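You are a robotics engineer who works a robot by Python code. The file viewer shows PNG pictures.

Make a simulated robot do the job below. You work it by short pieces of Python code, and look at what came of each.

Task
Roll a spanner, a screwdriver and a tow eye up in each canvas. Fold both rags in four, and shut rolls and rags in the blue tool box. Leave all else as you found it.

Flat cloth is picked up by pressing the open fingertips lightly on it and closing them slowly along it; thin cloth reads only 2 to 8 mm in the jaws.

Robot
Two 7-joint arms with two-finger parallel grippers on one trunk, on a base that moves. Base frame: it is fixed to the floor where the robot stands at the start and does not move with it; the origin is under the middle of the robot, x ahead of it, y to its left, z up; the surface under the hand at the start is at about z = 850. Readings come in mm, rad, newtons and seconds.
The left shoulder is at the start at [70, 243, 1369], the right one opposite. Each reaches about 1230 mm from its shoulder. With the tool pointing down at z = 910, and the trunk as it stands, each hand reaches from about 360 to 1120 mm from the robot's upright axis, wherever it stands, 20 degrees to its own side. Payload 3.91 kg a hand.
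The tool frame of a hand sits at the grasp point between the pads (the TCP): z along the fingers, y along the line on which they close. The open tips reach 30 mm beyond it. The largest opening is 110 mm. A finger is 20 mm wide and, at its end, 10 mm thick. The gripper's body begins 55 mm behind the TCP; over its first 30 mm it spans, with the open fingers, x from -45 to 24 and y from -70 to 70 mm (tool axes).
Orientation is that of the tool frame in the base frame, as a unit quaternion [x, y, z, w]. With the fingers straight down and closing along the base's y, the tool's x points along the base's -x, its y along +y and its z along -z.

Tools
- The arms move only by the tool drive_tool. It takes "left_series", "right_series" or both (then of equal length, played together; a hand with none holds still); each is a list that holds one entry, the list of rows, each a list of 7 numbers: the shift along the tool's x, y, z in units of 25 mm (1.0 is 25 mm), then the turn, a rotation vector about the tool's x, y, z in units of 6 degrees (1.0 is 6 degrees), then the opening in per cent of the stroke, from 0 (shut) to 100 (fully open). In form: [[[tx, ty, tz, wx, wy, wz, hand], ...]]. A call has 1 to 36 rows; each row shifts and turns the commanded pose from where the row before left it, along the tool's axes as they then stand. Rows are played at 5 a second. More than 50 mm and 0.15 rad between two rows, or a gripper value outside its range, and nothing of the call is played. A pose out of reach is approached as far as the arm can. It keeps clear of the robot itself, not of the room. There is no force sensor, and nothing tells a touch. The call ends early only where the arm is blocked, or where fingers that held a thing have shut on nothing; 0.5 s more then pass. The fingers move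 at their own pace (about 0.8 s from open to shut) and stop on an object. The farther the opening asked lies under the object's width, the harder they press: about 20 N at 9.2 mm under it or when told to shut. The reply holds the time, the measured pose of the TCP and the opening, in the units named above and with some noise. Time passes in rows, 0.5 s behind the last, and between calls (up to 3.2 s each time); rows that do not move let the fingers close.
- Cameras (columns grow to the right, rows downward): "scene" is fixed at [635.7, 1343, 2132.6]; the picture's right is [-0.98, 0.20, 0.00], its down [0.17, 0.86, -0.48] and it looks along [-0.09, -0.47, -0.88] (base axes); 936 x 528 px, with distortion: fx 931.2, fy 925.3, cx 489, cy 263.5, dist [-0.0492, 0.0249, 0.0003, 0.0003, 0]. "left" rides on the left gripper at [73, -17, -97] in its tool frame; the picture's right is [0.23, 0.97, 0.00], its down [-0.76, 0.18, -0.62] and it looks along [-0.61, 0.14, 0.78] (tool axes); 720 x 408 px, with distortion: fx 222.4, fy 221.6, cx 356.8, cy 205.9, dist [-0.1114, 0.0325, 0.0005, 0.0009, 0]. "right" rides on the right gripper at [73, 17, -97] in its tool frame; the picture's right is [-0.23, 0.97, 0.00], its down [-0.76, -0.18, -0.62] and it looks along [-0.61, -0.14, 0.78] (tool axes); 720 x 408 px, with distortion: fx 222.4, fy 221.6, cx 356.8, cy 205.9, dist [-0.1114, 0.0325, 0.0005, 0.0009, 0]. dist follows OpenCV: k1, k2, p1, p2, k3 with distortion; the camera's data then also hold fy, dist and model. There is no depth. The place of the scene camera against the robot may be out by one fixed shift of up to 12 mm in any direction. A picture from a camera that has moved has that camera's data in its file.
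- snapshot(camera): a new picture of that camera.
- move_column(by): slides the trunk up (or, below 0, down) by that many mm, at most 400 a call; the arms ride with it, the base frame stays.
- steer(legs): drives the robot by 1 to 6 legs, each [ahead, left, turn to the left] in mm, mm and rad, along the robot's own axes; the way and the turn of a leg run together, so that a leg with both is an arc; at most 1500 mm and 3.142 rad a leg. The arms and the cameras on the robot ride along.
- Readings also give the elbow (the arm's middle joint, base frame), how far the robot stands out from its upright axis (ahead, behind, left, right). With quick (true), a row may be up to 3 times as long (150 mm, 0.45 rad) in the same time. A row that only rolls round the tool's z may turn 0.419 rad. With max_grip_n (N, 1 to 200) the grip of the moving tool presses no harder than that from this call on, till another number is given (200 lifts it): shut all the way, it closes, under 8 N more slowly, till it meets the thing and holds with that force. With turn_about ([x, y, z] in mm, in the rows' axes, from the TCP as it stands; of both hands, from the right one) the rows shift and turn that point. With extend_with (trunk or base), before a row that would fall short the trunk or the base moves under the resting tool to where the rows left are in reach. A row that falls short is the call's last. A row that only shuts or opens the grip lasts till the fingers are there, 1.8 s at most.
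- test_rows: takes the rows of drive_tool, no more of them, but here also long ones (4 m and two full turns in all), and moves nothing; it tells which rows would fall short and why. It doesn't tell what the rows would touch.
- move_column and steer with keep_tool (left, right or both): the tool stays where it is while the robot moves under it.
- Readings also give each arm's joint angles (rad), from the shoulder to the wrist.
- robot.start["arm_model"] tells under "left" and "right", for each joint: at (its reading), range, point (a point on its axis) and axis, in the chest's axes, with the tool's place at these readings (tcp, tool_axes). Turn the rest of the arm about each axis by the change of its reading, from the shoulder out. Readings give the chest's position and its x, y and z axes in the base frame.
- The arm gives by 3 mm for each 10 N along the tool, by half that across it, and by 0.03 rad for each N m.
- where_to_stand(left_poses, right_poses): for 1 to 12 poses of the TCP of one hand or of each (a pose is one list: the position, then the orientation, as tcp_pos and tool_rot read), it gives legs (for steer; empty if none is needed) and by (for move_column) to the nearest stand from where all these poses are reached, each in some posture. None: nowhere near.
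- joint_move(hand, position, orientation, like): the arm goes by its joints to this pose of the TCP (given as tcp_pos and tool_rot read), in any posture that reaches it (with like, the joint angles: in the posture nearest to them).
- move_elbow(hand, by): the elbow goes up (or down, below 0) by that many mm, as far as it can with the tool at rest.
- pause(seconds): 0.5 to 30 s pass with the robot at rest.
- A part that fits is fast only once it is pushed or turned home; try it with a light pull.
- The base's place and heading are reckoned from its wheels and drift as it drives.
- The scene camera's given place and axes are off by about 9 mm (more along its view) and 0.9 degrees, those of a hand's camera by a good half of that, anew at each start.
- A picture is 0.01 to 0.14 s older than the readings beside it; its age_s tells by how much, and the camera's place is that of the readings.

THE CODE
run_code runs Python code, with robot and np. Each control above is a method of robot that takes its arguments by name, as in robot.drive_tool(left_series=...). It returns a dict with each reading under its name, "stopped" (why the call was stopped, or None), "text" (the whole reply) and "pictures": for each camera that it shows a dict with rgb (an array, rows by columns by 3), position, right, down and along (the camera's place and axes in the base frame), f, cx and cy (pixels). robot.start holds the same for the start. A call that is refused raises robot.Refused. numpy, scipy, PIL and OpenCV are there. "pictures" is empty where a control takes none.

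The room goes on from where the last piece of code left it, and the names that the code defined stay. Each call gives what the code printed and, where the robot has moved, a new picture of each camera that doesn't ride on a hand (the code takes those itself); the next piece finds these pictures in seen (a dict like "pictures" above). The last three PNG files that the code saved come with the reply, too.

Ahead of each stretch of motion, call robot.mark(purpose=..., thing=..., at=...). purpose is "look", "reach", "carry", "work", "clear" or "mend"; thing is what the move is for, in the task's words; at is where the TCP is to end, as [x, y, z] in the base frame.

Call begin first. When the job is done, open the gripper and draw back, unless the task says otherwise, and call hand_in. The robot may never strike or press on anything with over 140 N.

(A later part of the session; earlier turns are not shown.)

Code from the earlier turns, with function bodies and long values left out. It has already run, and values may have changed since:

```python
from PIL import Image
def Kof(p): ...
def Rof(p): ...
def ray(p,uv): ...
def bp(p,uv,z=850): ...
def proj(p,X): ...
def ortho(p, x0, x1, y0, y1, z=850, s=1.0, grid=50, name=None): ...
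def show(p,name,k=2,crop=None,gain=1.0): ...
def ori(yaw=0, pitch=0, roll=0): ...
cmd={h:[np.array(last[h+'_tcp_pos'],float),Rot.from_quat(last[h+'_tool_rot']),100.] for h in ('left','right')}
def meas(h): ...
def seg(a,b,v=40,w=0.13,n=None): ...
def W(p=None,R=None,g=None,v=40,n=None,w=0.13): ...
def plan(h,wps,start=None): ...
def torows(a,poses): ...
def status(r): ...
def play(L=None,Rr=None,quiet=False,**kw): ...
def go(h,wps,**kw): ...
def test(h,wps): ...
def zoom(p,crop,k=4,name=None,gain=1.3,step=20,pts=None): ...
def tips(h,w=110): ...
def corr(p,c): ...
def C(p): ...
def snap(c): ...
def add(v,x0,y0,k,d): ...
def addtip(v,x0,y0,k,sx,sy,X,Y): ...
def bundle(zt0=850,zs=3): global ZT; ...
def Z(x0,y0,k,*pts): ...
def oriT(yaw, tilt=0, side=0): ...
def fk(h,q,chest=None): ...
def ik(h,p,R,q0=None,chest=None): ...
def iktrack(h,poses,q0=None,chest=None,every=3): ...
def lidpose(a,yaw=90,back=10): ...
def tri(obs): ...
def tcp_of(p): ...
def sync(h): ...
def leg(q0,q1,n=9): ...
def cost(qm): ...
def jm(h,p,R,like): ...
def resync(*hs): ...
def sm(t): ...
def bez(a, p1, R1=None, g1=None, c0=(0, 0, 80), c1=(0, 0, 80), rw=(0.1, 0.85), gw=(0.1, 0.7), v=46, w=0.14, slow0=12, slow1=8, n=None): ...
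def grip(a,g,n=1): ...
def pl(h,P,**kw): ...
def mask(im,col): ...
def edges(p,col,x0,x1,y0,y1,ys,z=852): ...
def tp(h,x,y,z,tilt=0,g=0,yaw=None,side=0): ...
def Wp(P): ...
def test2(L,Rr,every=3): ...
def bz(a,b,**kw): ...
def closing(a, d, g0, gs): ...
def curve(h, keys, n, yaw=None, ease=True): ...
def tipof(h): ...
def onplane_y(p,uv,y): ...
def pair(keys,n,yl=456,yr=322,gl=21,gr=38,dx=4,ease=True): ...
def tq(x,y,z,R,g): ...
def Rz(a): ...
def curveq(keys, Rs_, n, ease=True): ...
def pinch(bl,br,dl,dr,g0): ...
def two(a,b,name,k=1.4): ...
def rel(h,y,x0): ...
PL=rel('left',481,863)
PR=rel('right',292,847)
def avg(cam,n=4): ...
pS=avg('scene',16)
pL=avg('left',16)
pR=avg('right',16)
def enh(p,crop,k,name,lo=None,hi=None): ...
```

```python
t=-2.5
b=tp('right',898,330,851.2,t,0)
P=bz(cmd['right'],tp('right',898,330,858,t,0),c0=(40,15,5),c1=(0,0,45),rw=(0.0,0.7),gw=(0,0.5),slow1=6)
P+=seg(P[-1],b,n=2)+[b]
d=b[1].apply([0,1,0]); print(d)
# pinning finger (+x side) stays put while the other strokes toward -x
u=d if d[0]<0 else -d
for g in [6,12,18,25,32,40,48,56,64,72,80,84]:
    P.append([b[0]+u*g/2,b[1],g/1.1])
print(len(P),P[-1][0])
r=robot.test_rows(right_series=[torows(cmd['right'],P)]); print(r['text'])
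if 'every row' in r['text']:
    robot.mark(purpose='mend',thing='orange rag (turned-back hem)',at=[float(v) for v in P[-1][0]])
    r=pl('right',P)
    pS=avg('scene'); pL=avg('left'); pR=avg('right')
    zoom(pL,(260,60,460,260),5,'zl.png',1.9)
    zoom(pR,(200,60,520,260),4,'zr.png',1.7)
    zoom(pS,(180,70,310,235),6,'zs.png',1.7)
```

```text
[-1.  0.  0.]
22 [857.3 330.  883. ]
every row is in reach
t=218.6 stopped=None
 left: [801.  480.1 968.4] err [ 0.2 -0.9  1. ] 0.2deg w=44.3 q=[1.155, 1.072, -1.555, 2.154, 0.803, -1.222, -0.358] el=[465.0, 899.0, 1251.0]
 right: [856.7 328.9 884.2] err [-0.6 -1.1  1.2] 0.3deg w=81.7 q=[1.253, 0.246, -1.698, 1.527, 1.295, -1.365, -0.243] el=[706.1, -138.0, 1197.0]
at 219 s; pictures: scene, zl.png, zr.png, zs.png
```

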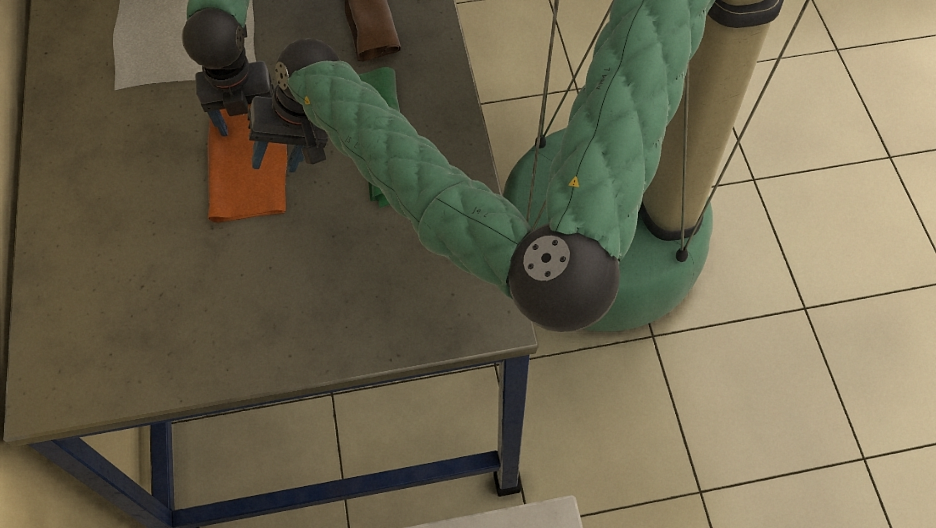

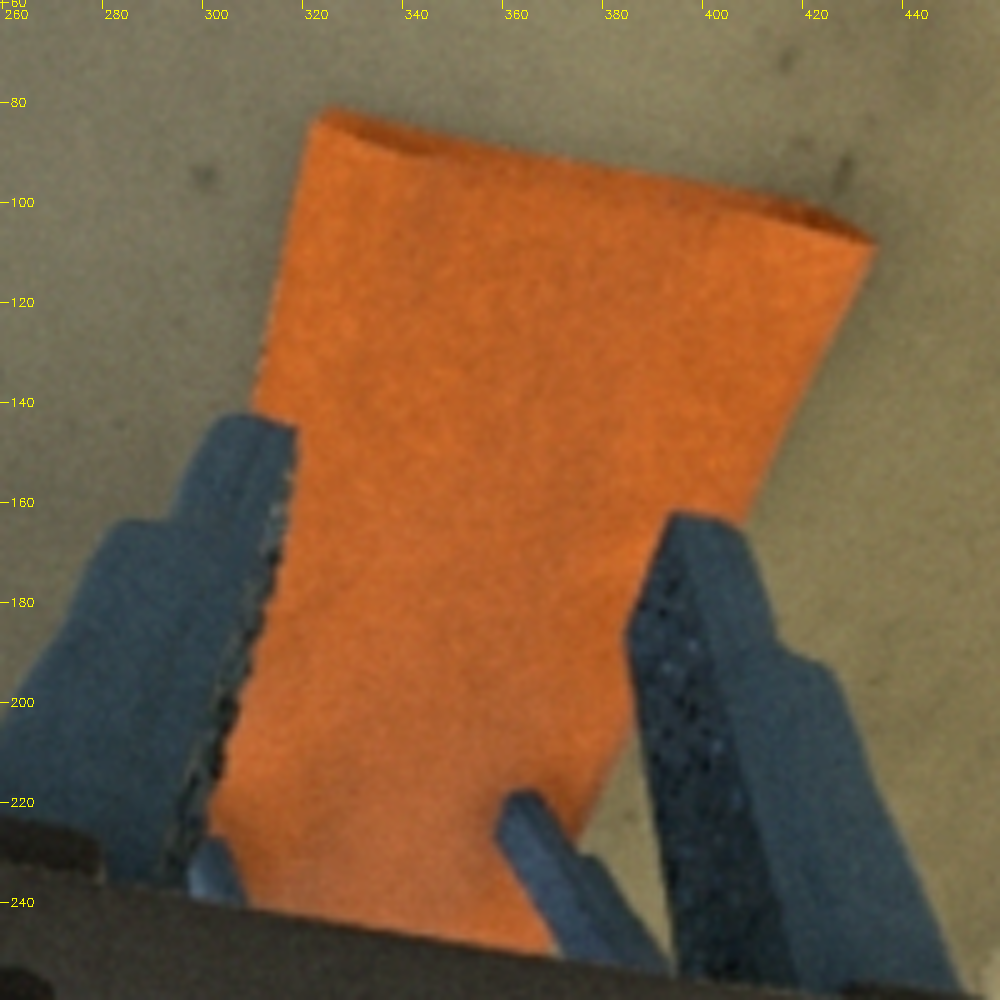

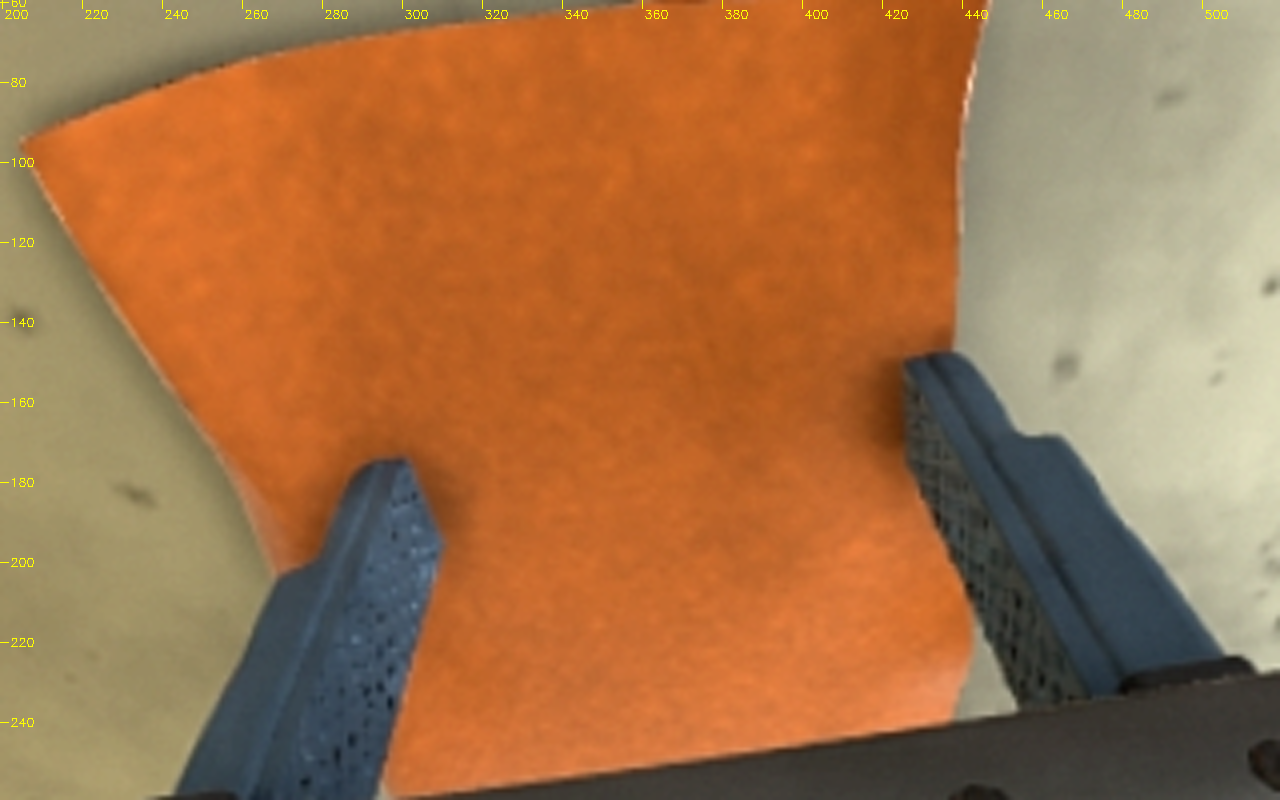

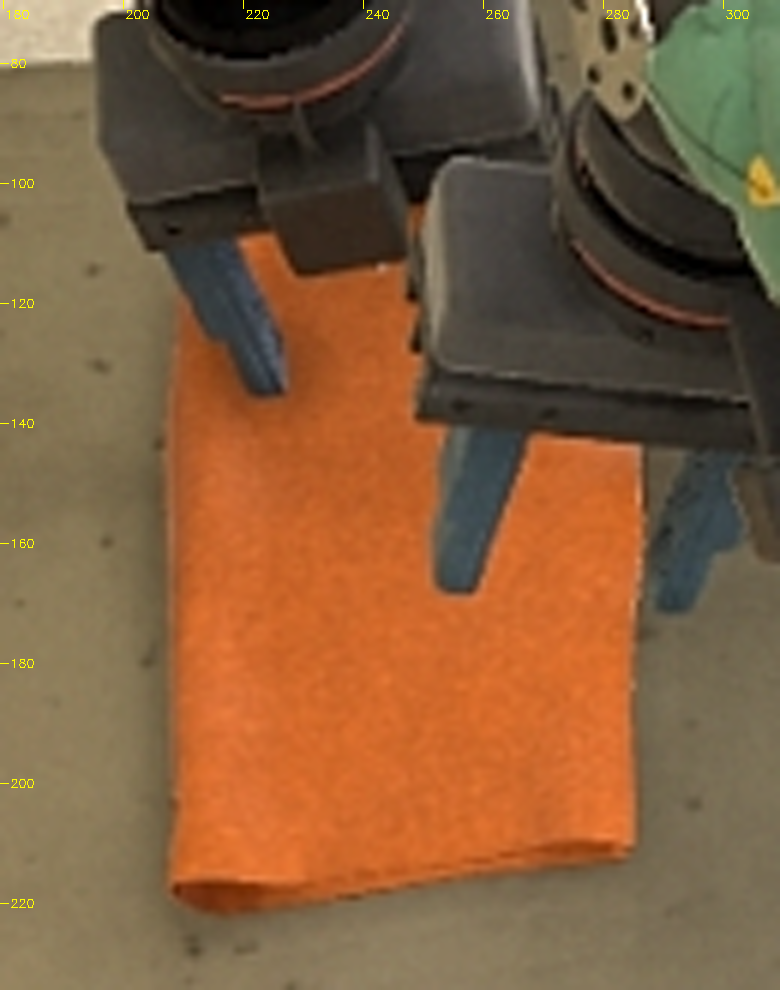

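```python
a=ortho(pS,780,980,220,540,z=852,s=2.4,grid=20)
b=ortho(pL,780,980,420,540,z=852,s=2.4,grid=20)
c=ortho(pR,780,980,220,360,z=852,s=2.4,grid=20)
Image.fromarray(np.clip(np.hstack([a,b,c])*1.4,0,255).astype(np.uint8)).save('o.png')
zoom(pR,(180,20,480,140),4,'zr.png',1.7)
ortho(pR,780,1130,-100,280,z=851,s=2.2,grid=50,name='w.png');
```

```text
at 219 s; pictures: o.png, zr.png, w.png
```

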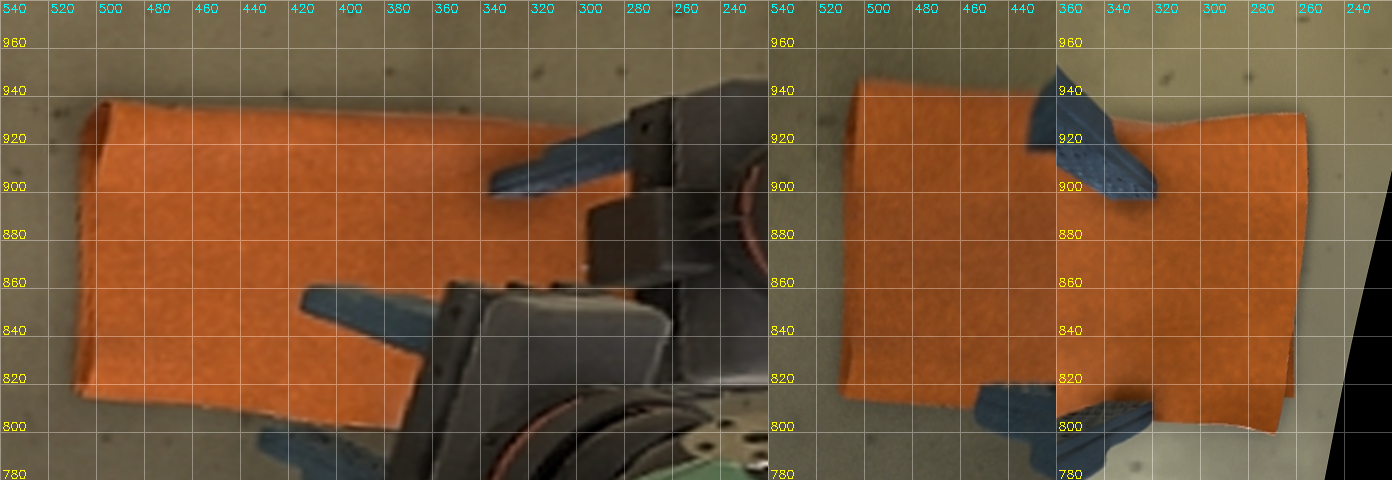

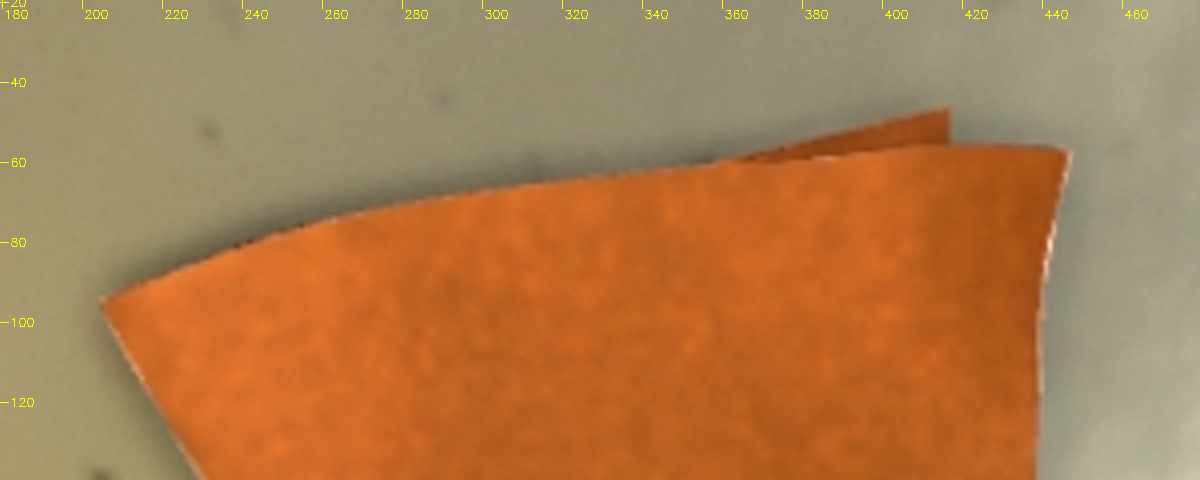

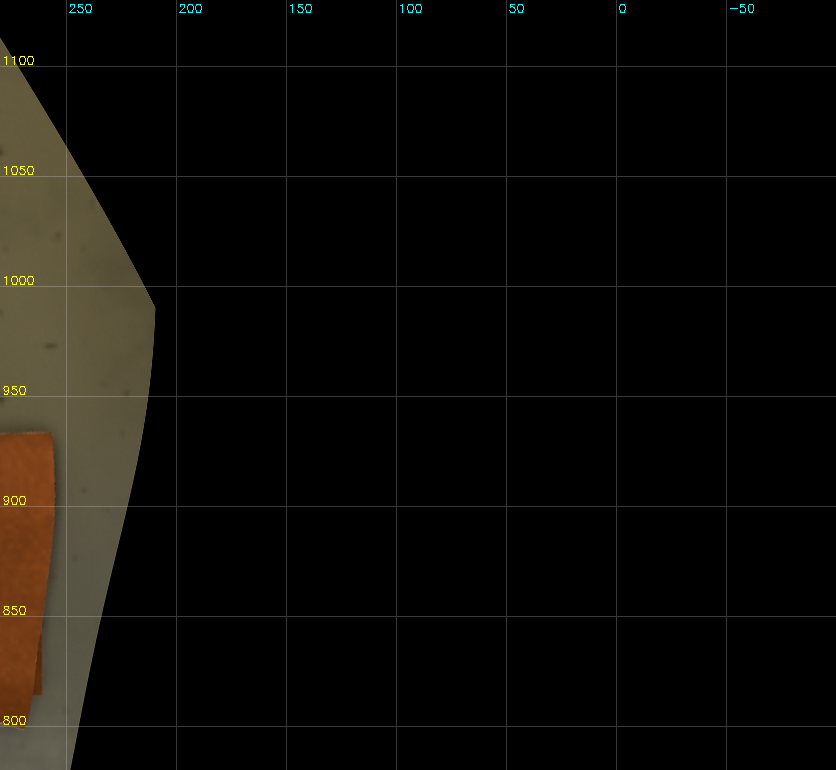

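```python
hl=tq(866,281,872,oriT(0,0,1.0),52)
hr=tq(872,80,915,oriT(0,0,0),52)
PR=bz(cmd['right'],hr,c0=(0,0,70),c1=(0,70,30),rw=(0.25,0.95),gw=(0.2,0.8),slow0=8)
PL=[cmd['left']]*3+bz(cmd['left'],hl,c0=(10,-40,10),c1=(0,0,70),rw=(0.05,0.85),gw=(0.1,0.7))
print(len(PL),len(PR))
n=max(len(PL),len(PR)); A=PL+[PL[-1]]*(n-len(PL)); B=PR+[PR[-1]]*(n-len(PR))
print([int(np.linalg.norm((a[0]-b[0])[:2])) for a,b in zip(A,B)])
if test2(PL,PR,2):
    robot.mark(purpose='reach',thing='orange rag (short edge)',at=[float(v) for v in hl[0]])
    r=play(PL,PR)
    pS=avg('scene'); pL=avg('left'); pR=avg('right')
    a=ortho(pS,780,980,220,540,z=852,s=2.4,grid=20)
    b=ortho(pL,780,980,220,540,z=852,s=2.4,grid=20)
    Image.fromarray(np.clip(np.hstack([a,b])*1.4,0,255).astype(np.uint8)).save('o.png')
    two(pL,pR,'h.png',1.5)
```

```text
17 15
[163, 183, 205, 206, 206, 206, 205, 205, 206, 206, 208, 210, 213, 218, 213, 202, 200]
every row is in reach
t=223.1 stopped=None
 left: [865.5 280.4 902.6] err [-0.5 -0.1  0.6] 0.2deg w=50.2 q=[0.983, 0.576, -1.306, 1.744, 1.065, -1.59, 1.096] el=[598.0, 707.0, 1114.0]
 right: [871.8  79.1 944.5] err [-0.2 -0.9 -0.5] 0.4deg w=52.7 q=[1.223, 0.679, -1.548, 1.794, 1.251, -1.433, 1.133] el=[618.0, -353.0, 1218.0]
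at 223 s; pictures: scene, o.png, h.png
```

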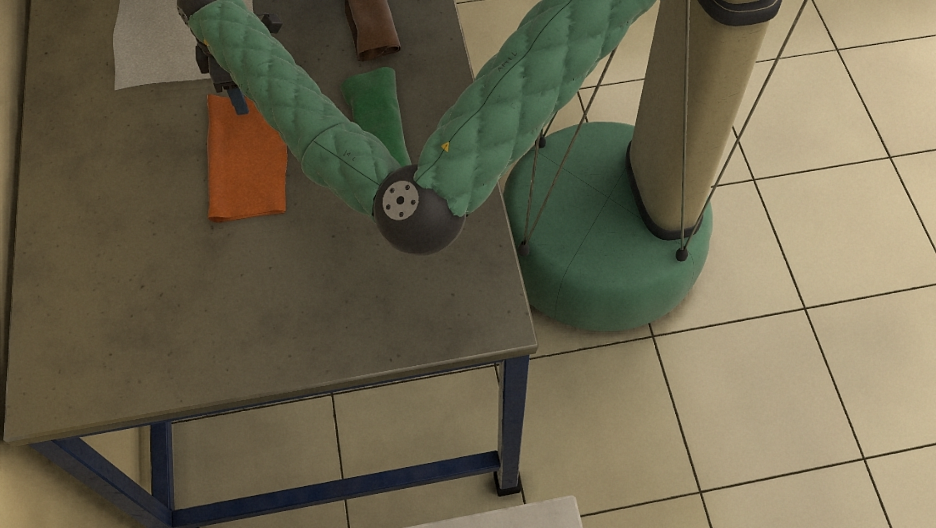

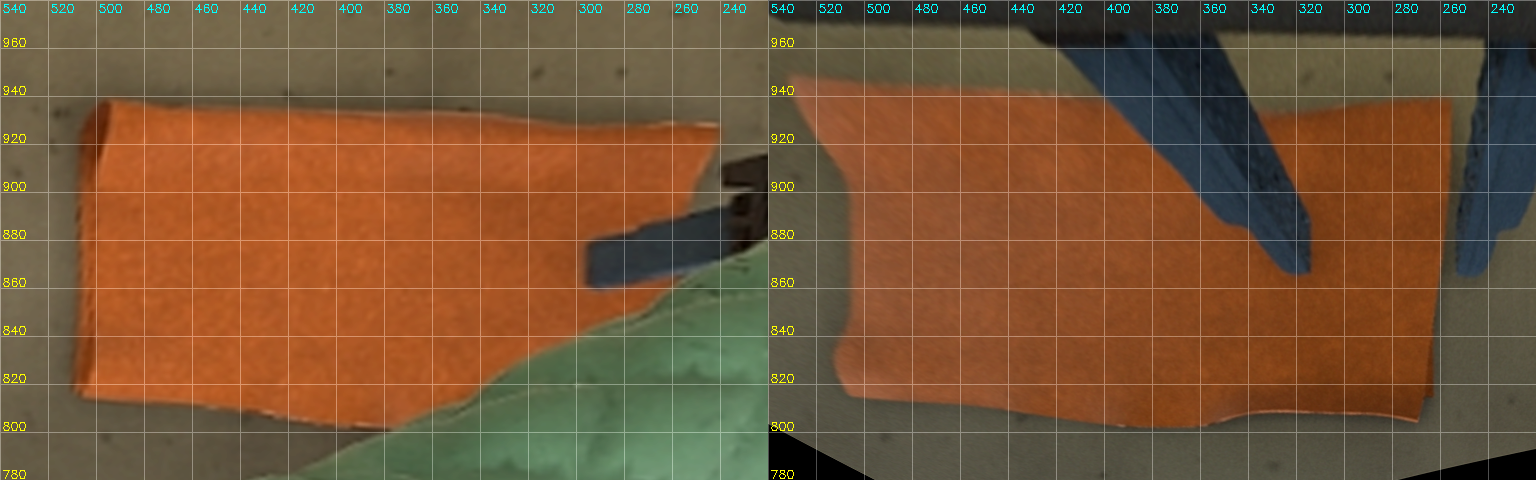

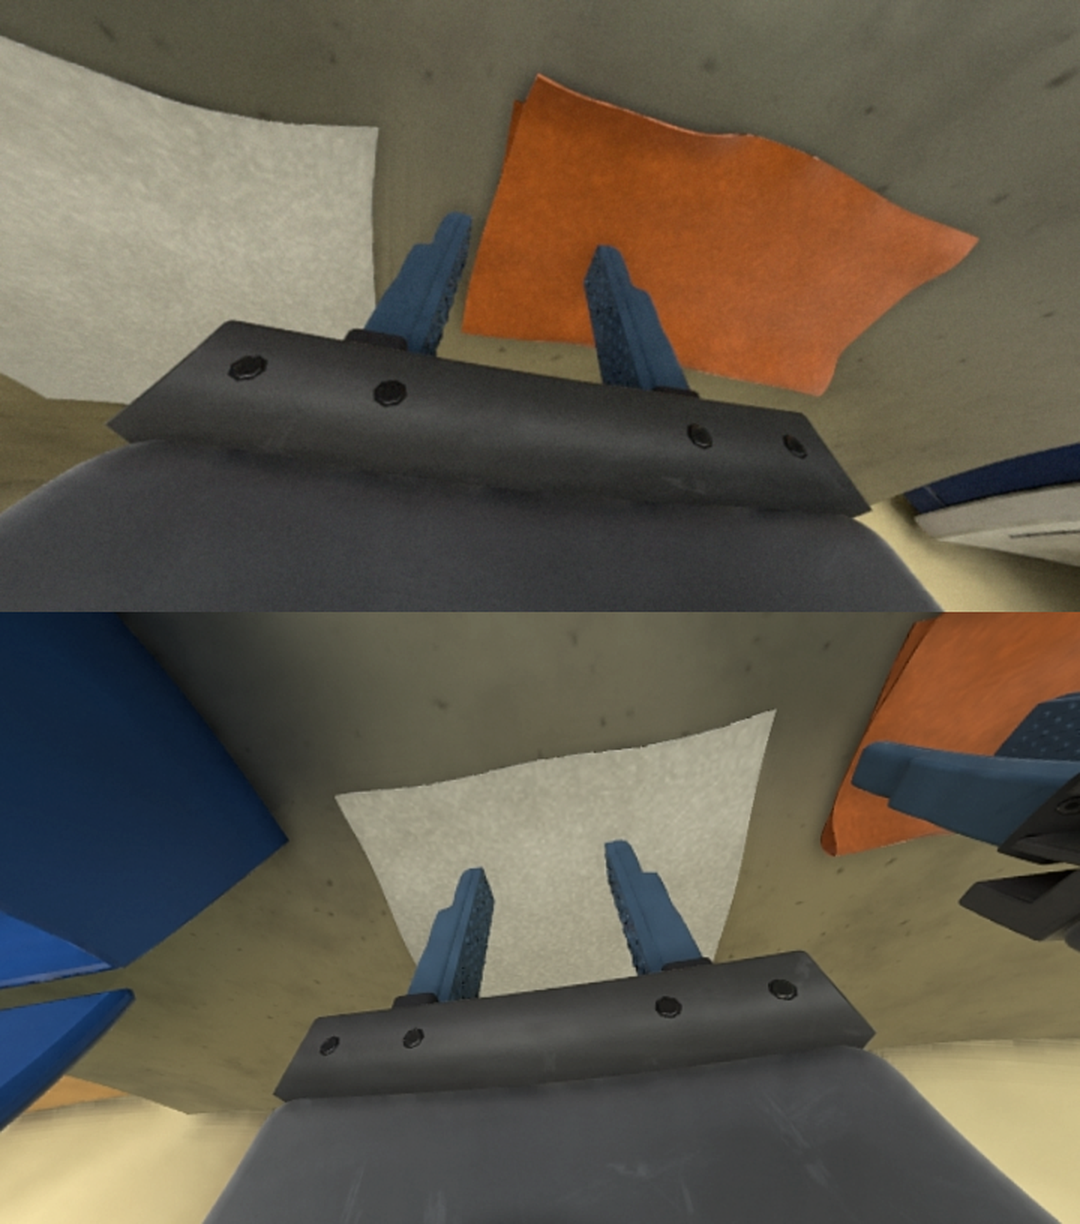

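```python
b=tq(866,281,848.9,oriT(0,0,1.0),52)
P=seg(cmd['left'],tq(866,281,855,oriT(0,0,1.0),52),n=2)+seg(tq(866,281,855,oriT(0,0,1.0),52),b,n=2)+[b]
P+=closing(b,(0,1,0),52,list(np.arange(47,2,-5))+[0,0])
robot.mark(purpose='reach',thing='orange rag (short edge)',at=[float(v) for v in P[-1][0]])
r=pl('left',P,max_grip_n=20)
pS=avg('scene'); pL=avg('left'); pR=avg('right')
zoom(pL,(220,20,540,240),4,'zl.png',1.9)
zoom(pR,(520,0,720,200),5,'zr.png',1.6)
```

```text
t=226.7 stopped=None
 left: [866.1 305.2 881.9] err [ 0.1 -1.3  3. ] 0.2deg w=4.7 q=[0.967, 0.609, -1.316, 1.733, 1.058, -1.553, 1.066] el=[586.0, 722.0, 1112.0]
 right: [871.3  79.8 944.8] err [-0.7 -0.2 -0.2] 0.5deg w=52.7 q=[1.223, 0.679, -1.546, 1.794, 1.251, -1.435, 1.133] el=[619.0, -353.0, 1218.0]
at 227 s; pictures: scene, zl.png, zr.png
```

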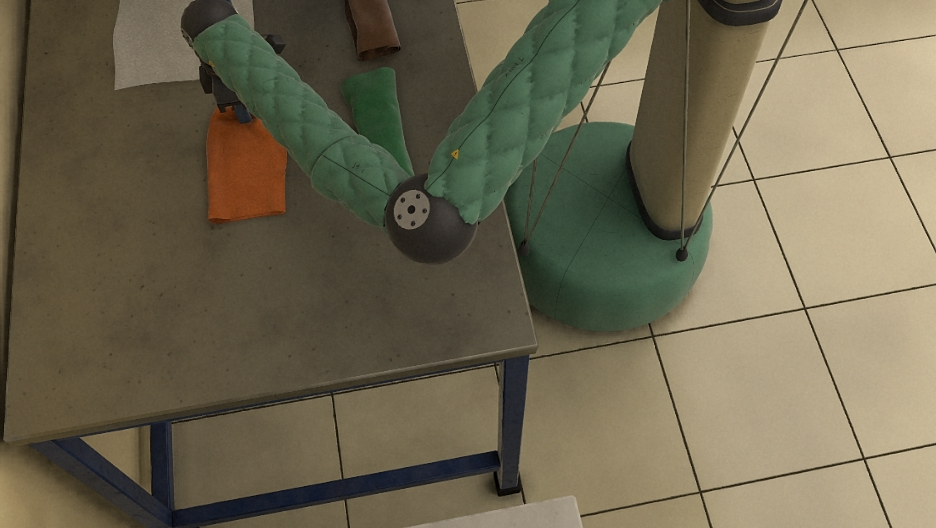

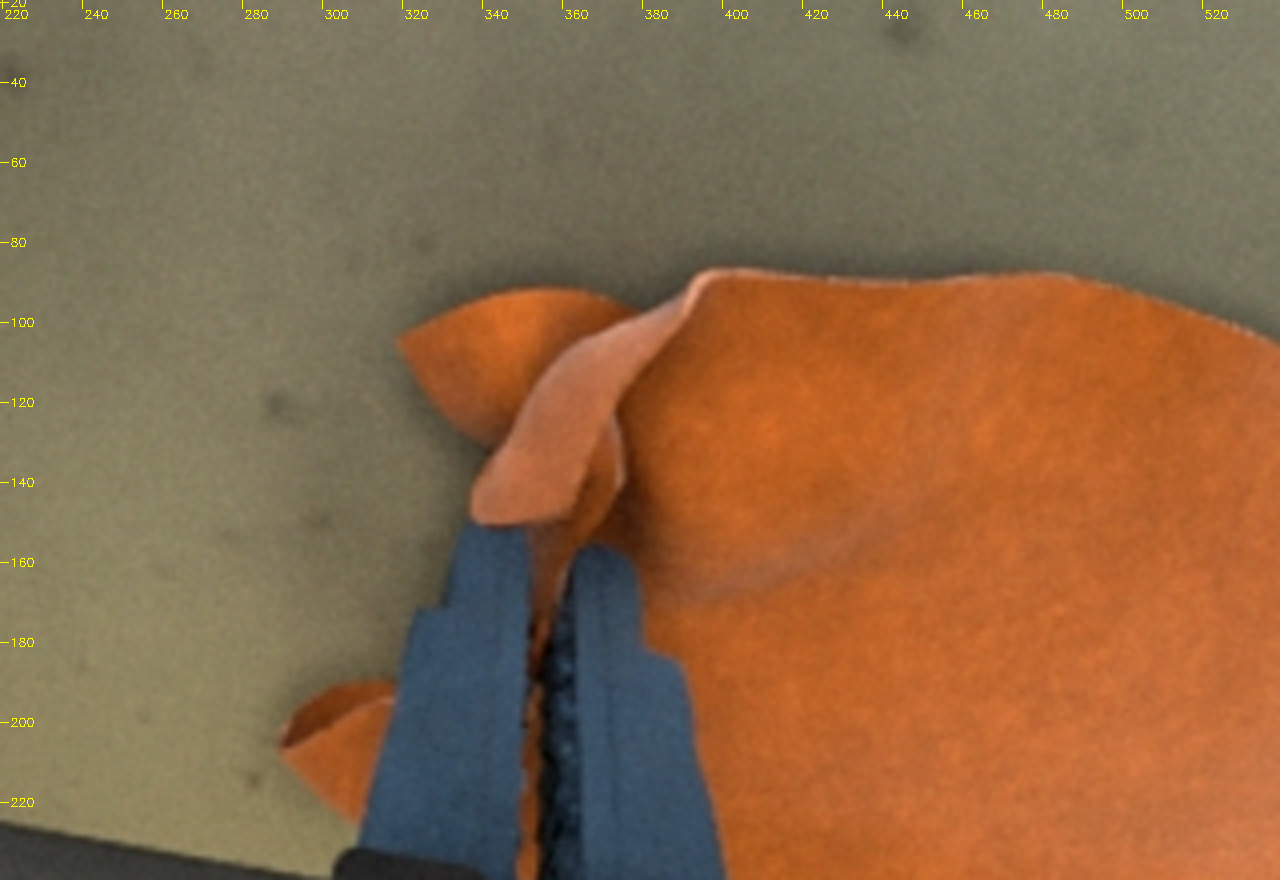

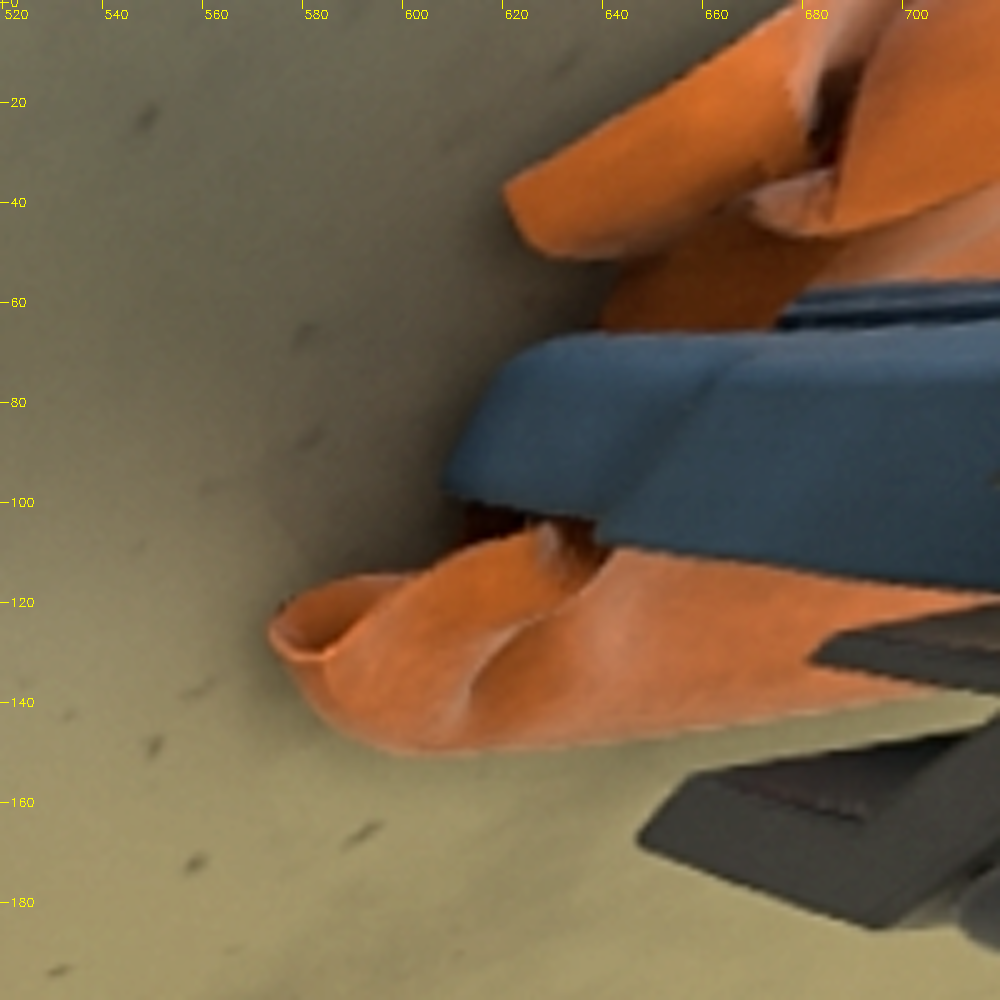

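```python
t0=tipof('left'); print(t0)
K=[(t0[0],t0[1],t0[2],0,0,0,1.0),(866,312,888,0,0,0,-4),(867,340,921,0,0,0,-14),(869,384,932,0,0,0,-26),(871,427,924,0,0,0,-38),(873,452,905,0,0,0,-46),(874,461,886,0,0,0,-50)]
P=curve('left',K,15)
r=robot.test_rows(left_series=[torows(cmd['left'],P)]); print(r['text'])
if 'every row' in r['text']:
    robot.mark(purpose='work',thing='orange rag (second fold)',at=[float(v) for v in P[-1][0]])
    r=pl('left',P)
    pS=avg('scene'); pL=avg('left'); pR=avg('right')
    zoom(pL,(220,20,540,240),4,'zl.png',1.9)
    zoom(pS,(170,90,320,240),6,'zs.png',1.6)
    a=ortho(pS,780,980,330,540,z=852,s=3,grid=20)
    b=ortho(pL,780,980,330,540,z=852,s=3,grid=20)
    Image.fromarray(np.clip(np.hstack([a,b])*1.4,0,255).astype(np.uint8)).save('o.png')
```

```text
[866.  307.  848.9]
every row is in reach
t=230.6 stopped=None
 left: [873.5 483.8 906.6] err [-0.5 -0.2  1.3] 0.1deg w=4.3 q=[0.632, 0.923, -0.881, 1.635, 1.876, -1.098, 0.29] el=[423.0, 856.0, 1100.0]
 right: [871.6  80.9 945.1] err [-0.4  0.9  0.1] 0.3deg w=52.7 q=[1.223, 0.679, -1.546, 1.792, 1.251, -1.433, 1.131] el=[619.0, -353.0, 1218.0]
at 231 s; pictures: scene, zl.png, zs.png, o.png
```

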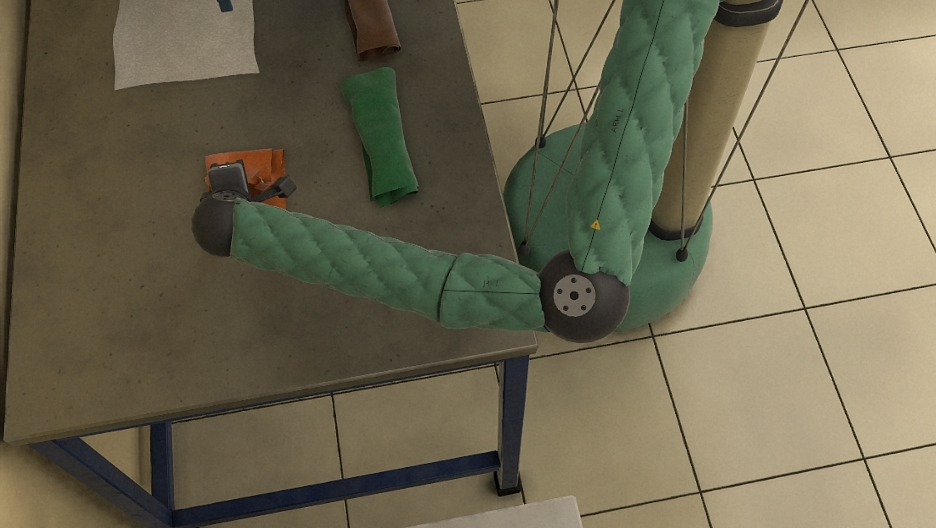

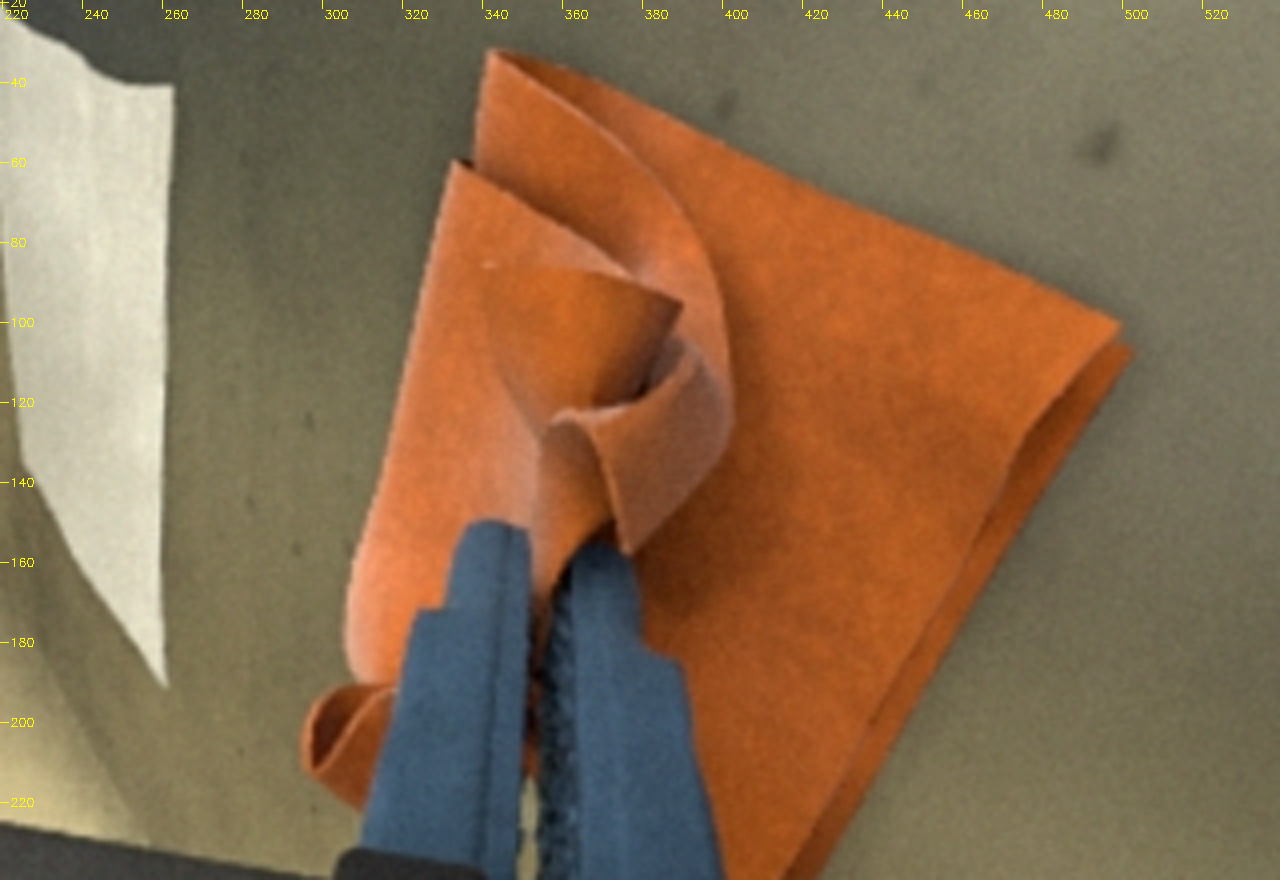

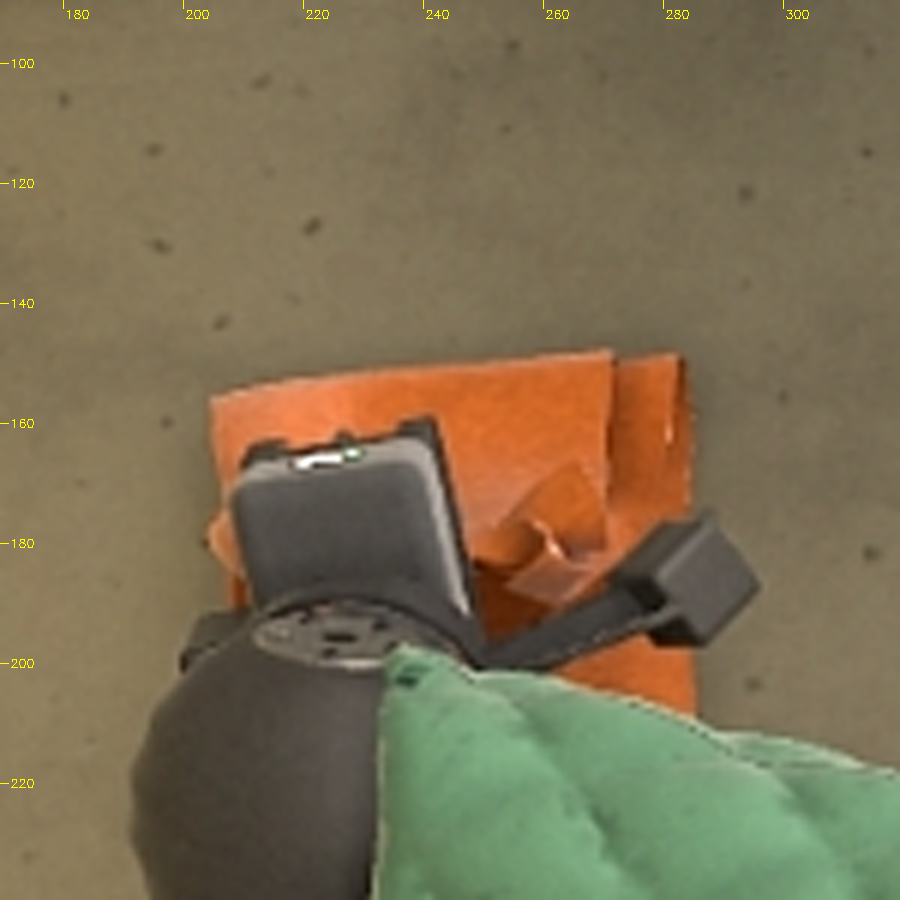

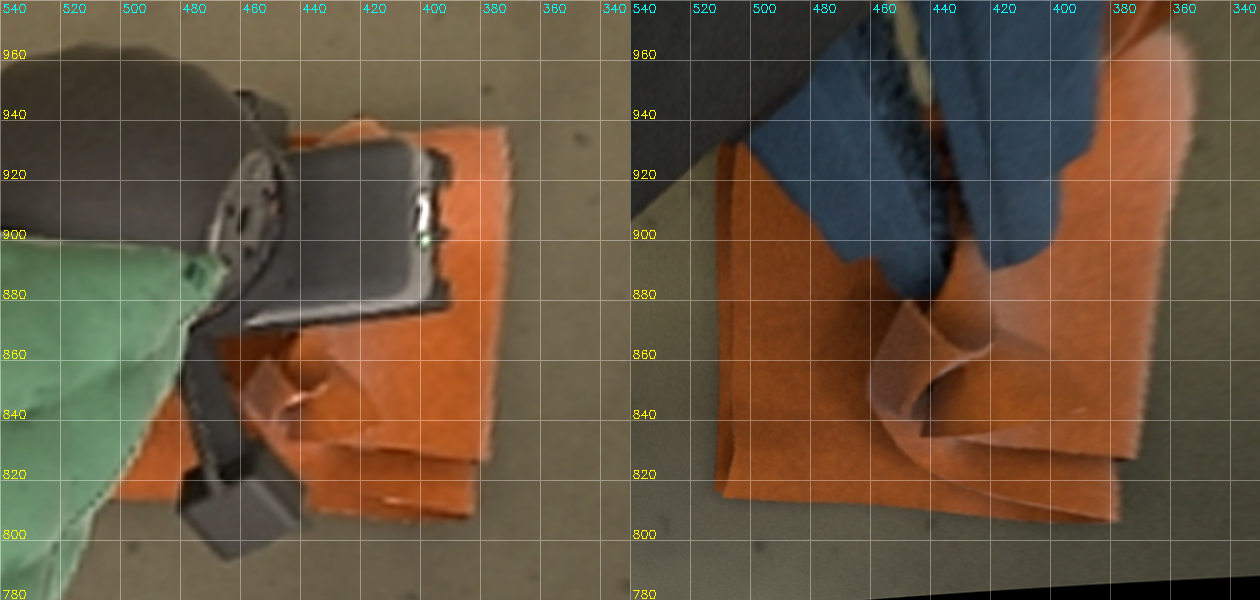

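```python
def tl_(x,y,z,side,g): return tq(x,y,z,oriT(0,0,side),g)
P=[tl_(873,464,880,-50,0),tl_(872,465,875,-50,0),tl_(872,465,875,-50,14),tl_(872,465,876,-50,28),tl_(872,465,877,-50,32)]
P+=curve('left',[(872,465,877,0,32,0,-50),(872,488,887,0,34,0,-47),(872,503,910,0,30,0,-34),(872,485,930,0,20,0,-16)],8)
r=robot.test_rows(left_series=[torows(cmd['left'],P)]); print(r['text'])
if 'every row' in r['text']:
    robot.mark(purpose='clear',thing='orange rag',at=[float(v) for v in P[-1][0]])
    r=pl('left',P)
    pS=avg('scene'); pL=avg('left'); pR=avg('right')
    zoom(pL,(220,40,480,240),5,'zl.png',1.9)
    zoom(pS,(170,110,320,240),6,'zs.png',1.6)
    a=ortho(pS,780,980,330,540,z=854,s=3,grid=20)
    b=ortho(pL,780,980,330,540,z=854,s=3,grid=20)
    Image.fromarray(np.clip(np.hstack([a,b])*1.4,0,255).astype(np.uint8)).save('o.png')
```

```text
every row is in reach
t=239.3 stopped=None
 left: [871.2 492.3 959.9] err [-0.8 -1.   1.1] 0.3deg w=20.3 q=[0.88, 0.948, -1.073, 1.808, 1.377, -1.372, 0.737] el=[474.0, 862.0, 1163.0]
 right: [871.7  80.6 945. ] err [-0.3  0.6  0. ] 0.3deg w=52.7 q=[1.223, 0.679, -1.546, 1.794, 1.251, -1.435, 1.133] el=[619.0, -353.0, 1217.0]
at 239 s; pictures: scene, zl.png, zs.png, o.png
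```

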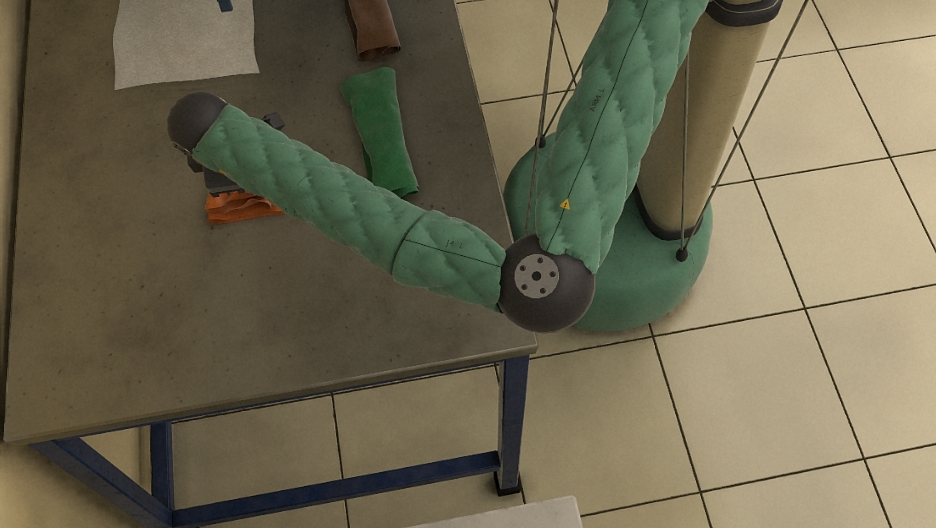

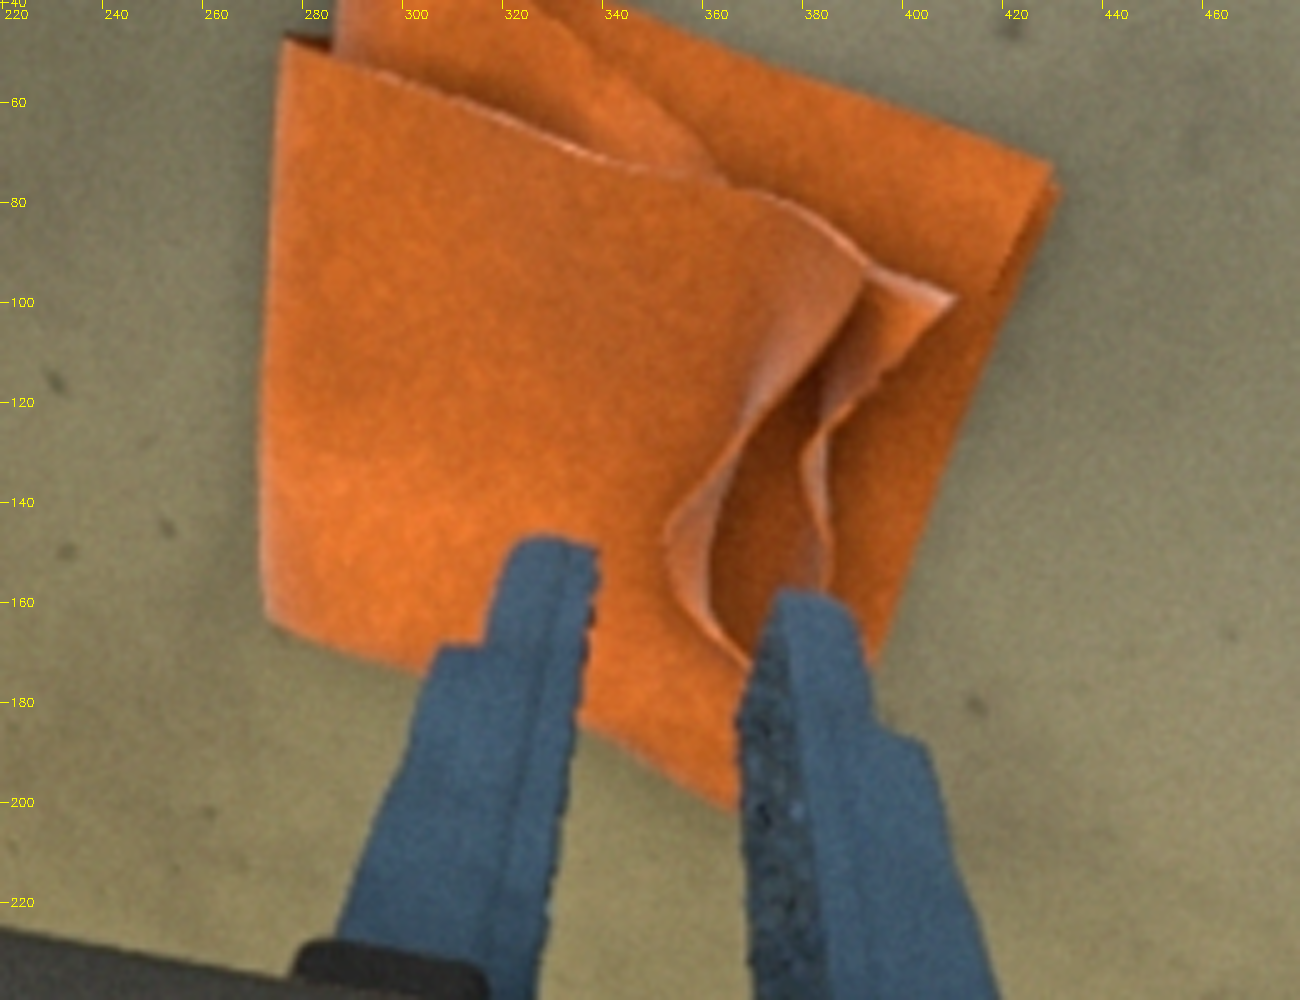

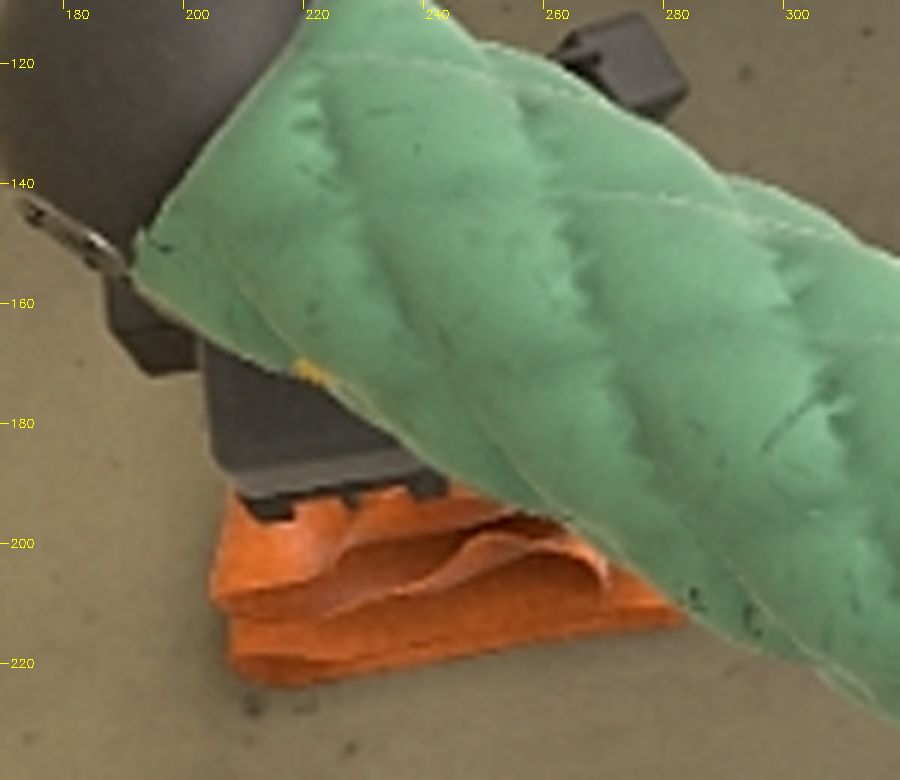

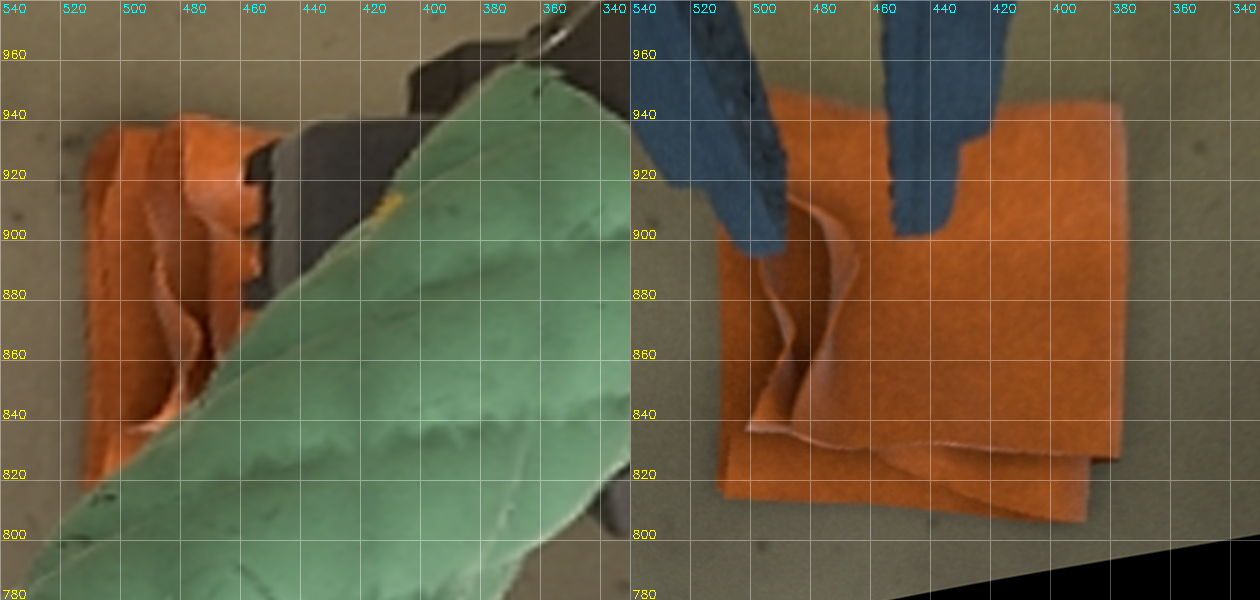

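```python
a=ortho(pS,790,1130,-90,250,z=851,s=2,grid=20)
b=ortho(pR,790,1130,-90,250,z=851,s=2,grid=20)
Image.fromarray(np.clip(np.hstack([a,b])*1.15,0,255).astype(np.uint8)).save('o.png')
for n,uv,uv2 in [('inner free corner',(411,99),(270.5,207.5))]:
    print(n,tri([(pL,uv),(pS,uv2)]))
print(robot.start['arm_model']['left'])
```

```text
inner free corner (array([835.6, 501.9, 861.6]), [array([-0.2,  0.5]), array([ 0.2, -0. ])])
{'at': [1.10322, 0.65066, 1.84342, 1.73922, -1.2055, -1.65684, -2.42531], 'range': [[-1.15192, 2.96706], [-0.40143, 2.56563], [-2.56563, 2.56563], [0.03491, 2.51327], [-2.86234, 2.86234], [-2.00713, 2.00713], [-3.00197, 3.00197]], 'point': [[59.1, 149.7, 1.9], [59.1, 236.3, 2.3], [174.8, 334.8, -54.5], [420.9, 593.2, -186.3], [322.8, 724.6, -186.4], [67.3, 946.5, -159.4], [68.1, 946.9, -214.4]], 'axis': [[0.0, -1.0, -0.0045], [0.4436, -0.004, 0.8962], [-0.7131, -0.6073, 0.3503], [0.2811, 0.21, 0.9364], [0.7526, -0.6536, -0.0794], [0.6565, 0.7541, 0.0153], [-0.0151, -0.0072, 0.9999]], 'slides': [False, False, False, False, False, False, False], 'tcp': [70.2, 947.8, -349.4], 'tool_axes': [[-0.9999, 0.0001, -0.0151], [0.0, 1.0, 0.0072], [0.0151, 0.0072, -0.9999]]}
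at 239 s; pictures: o.png
```

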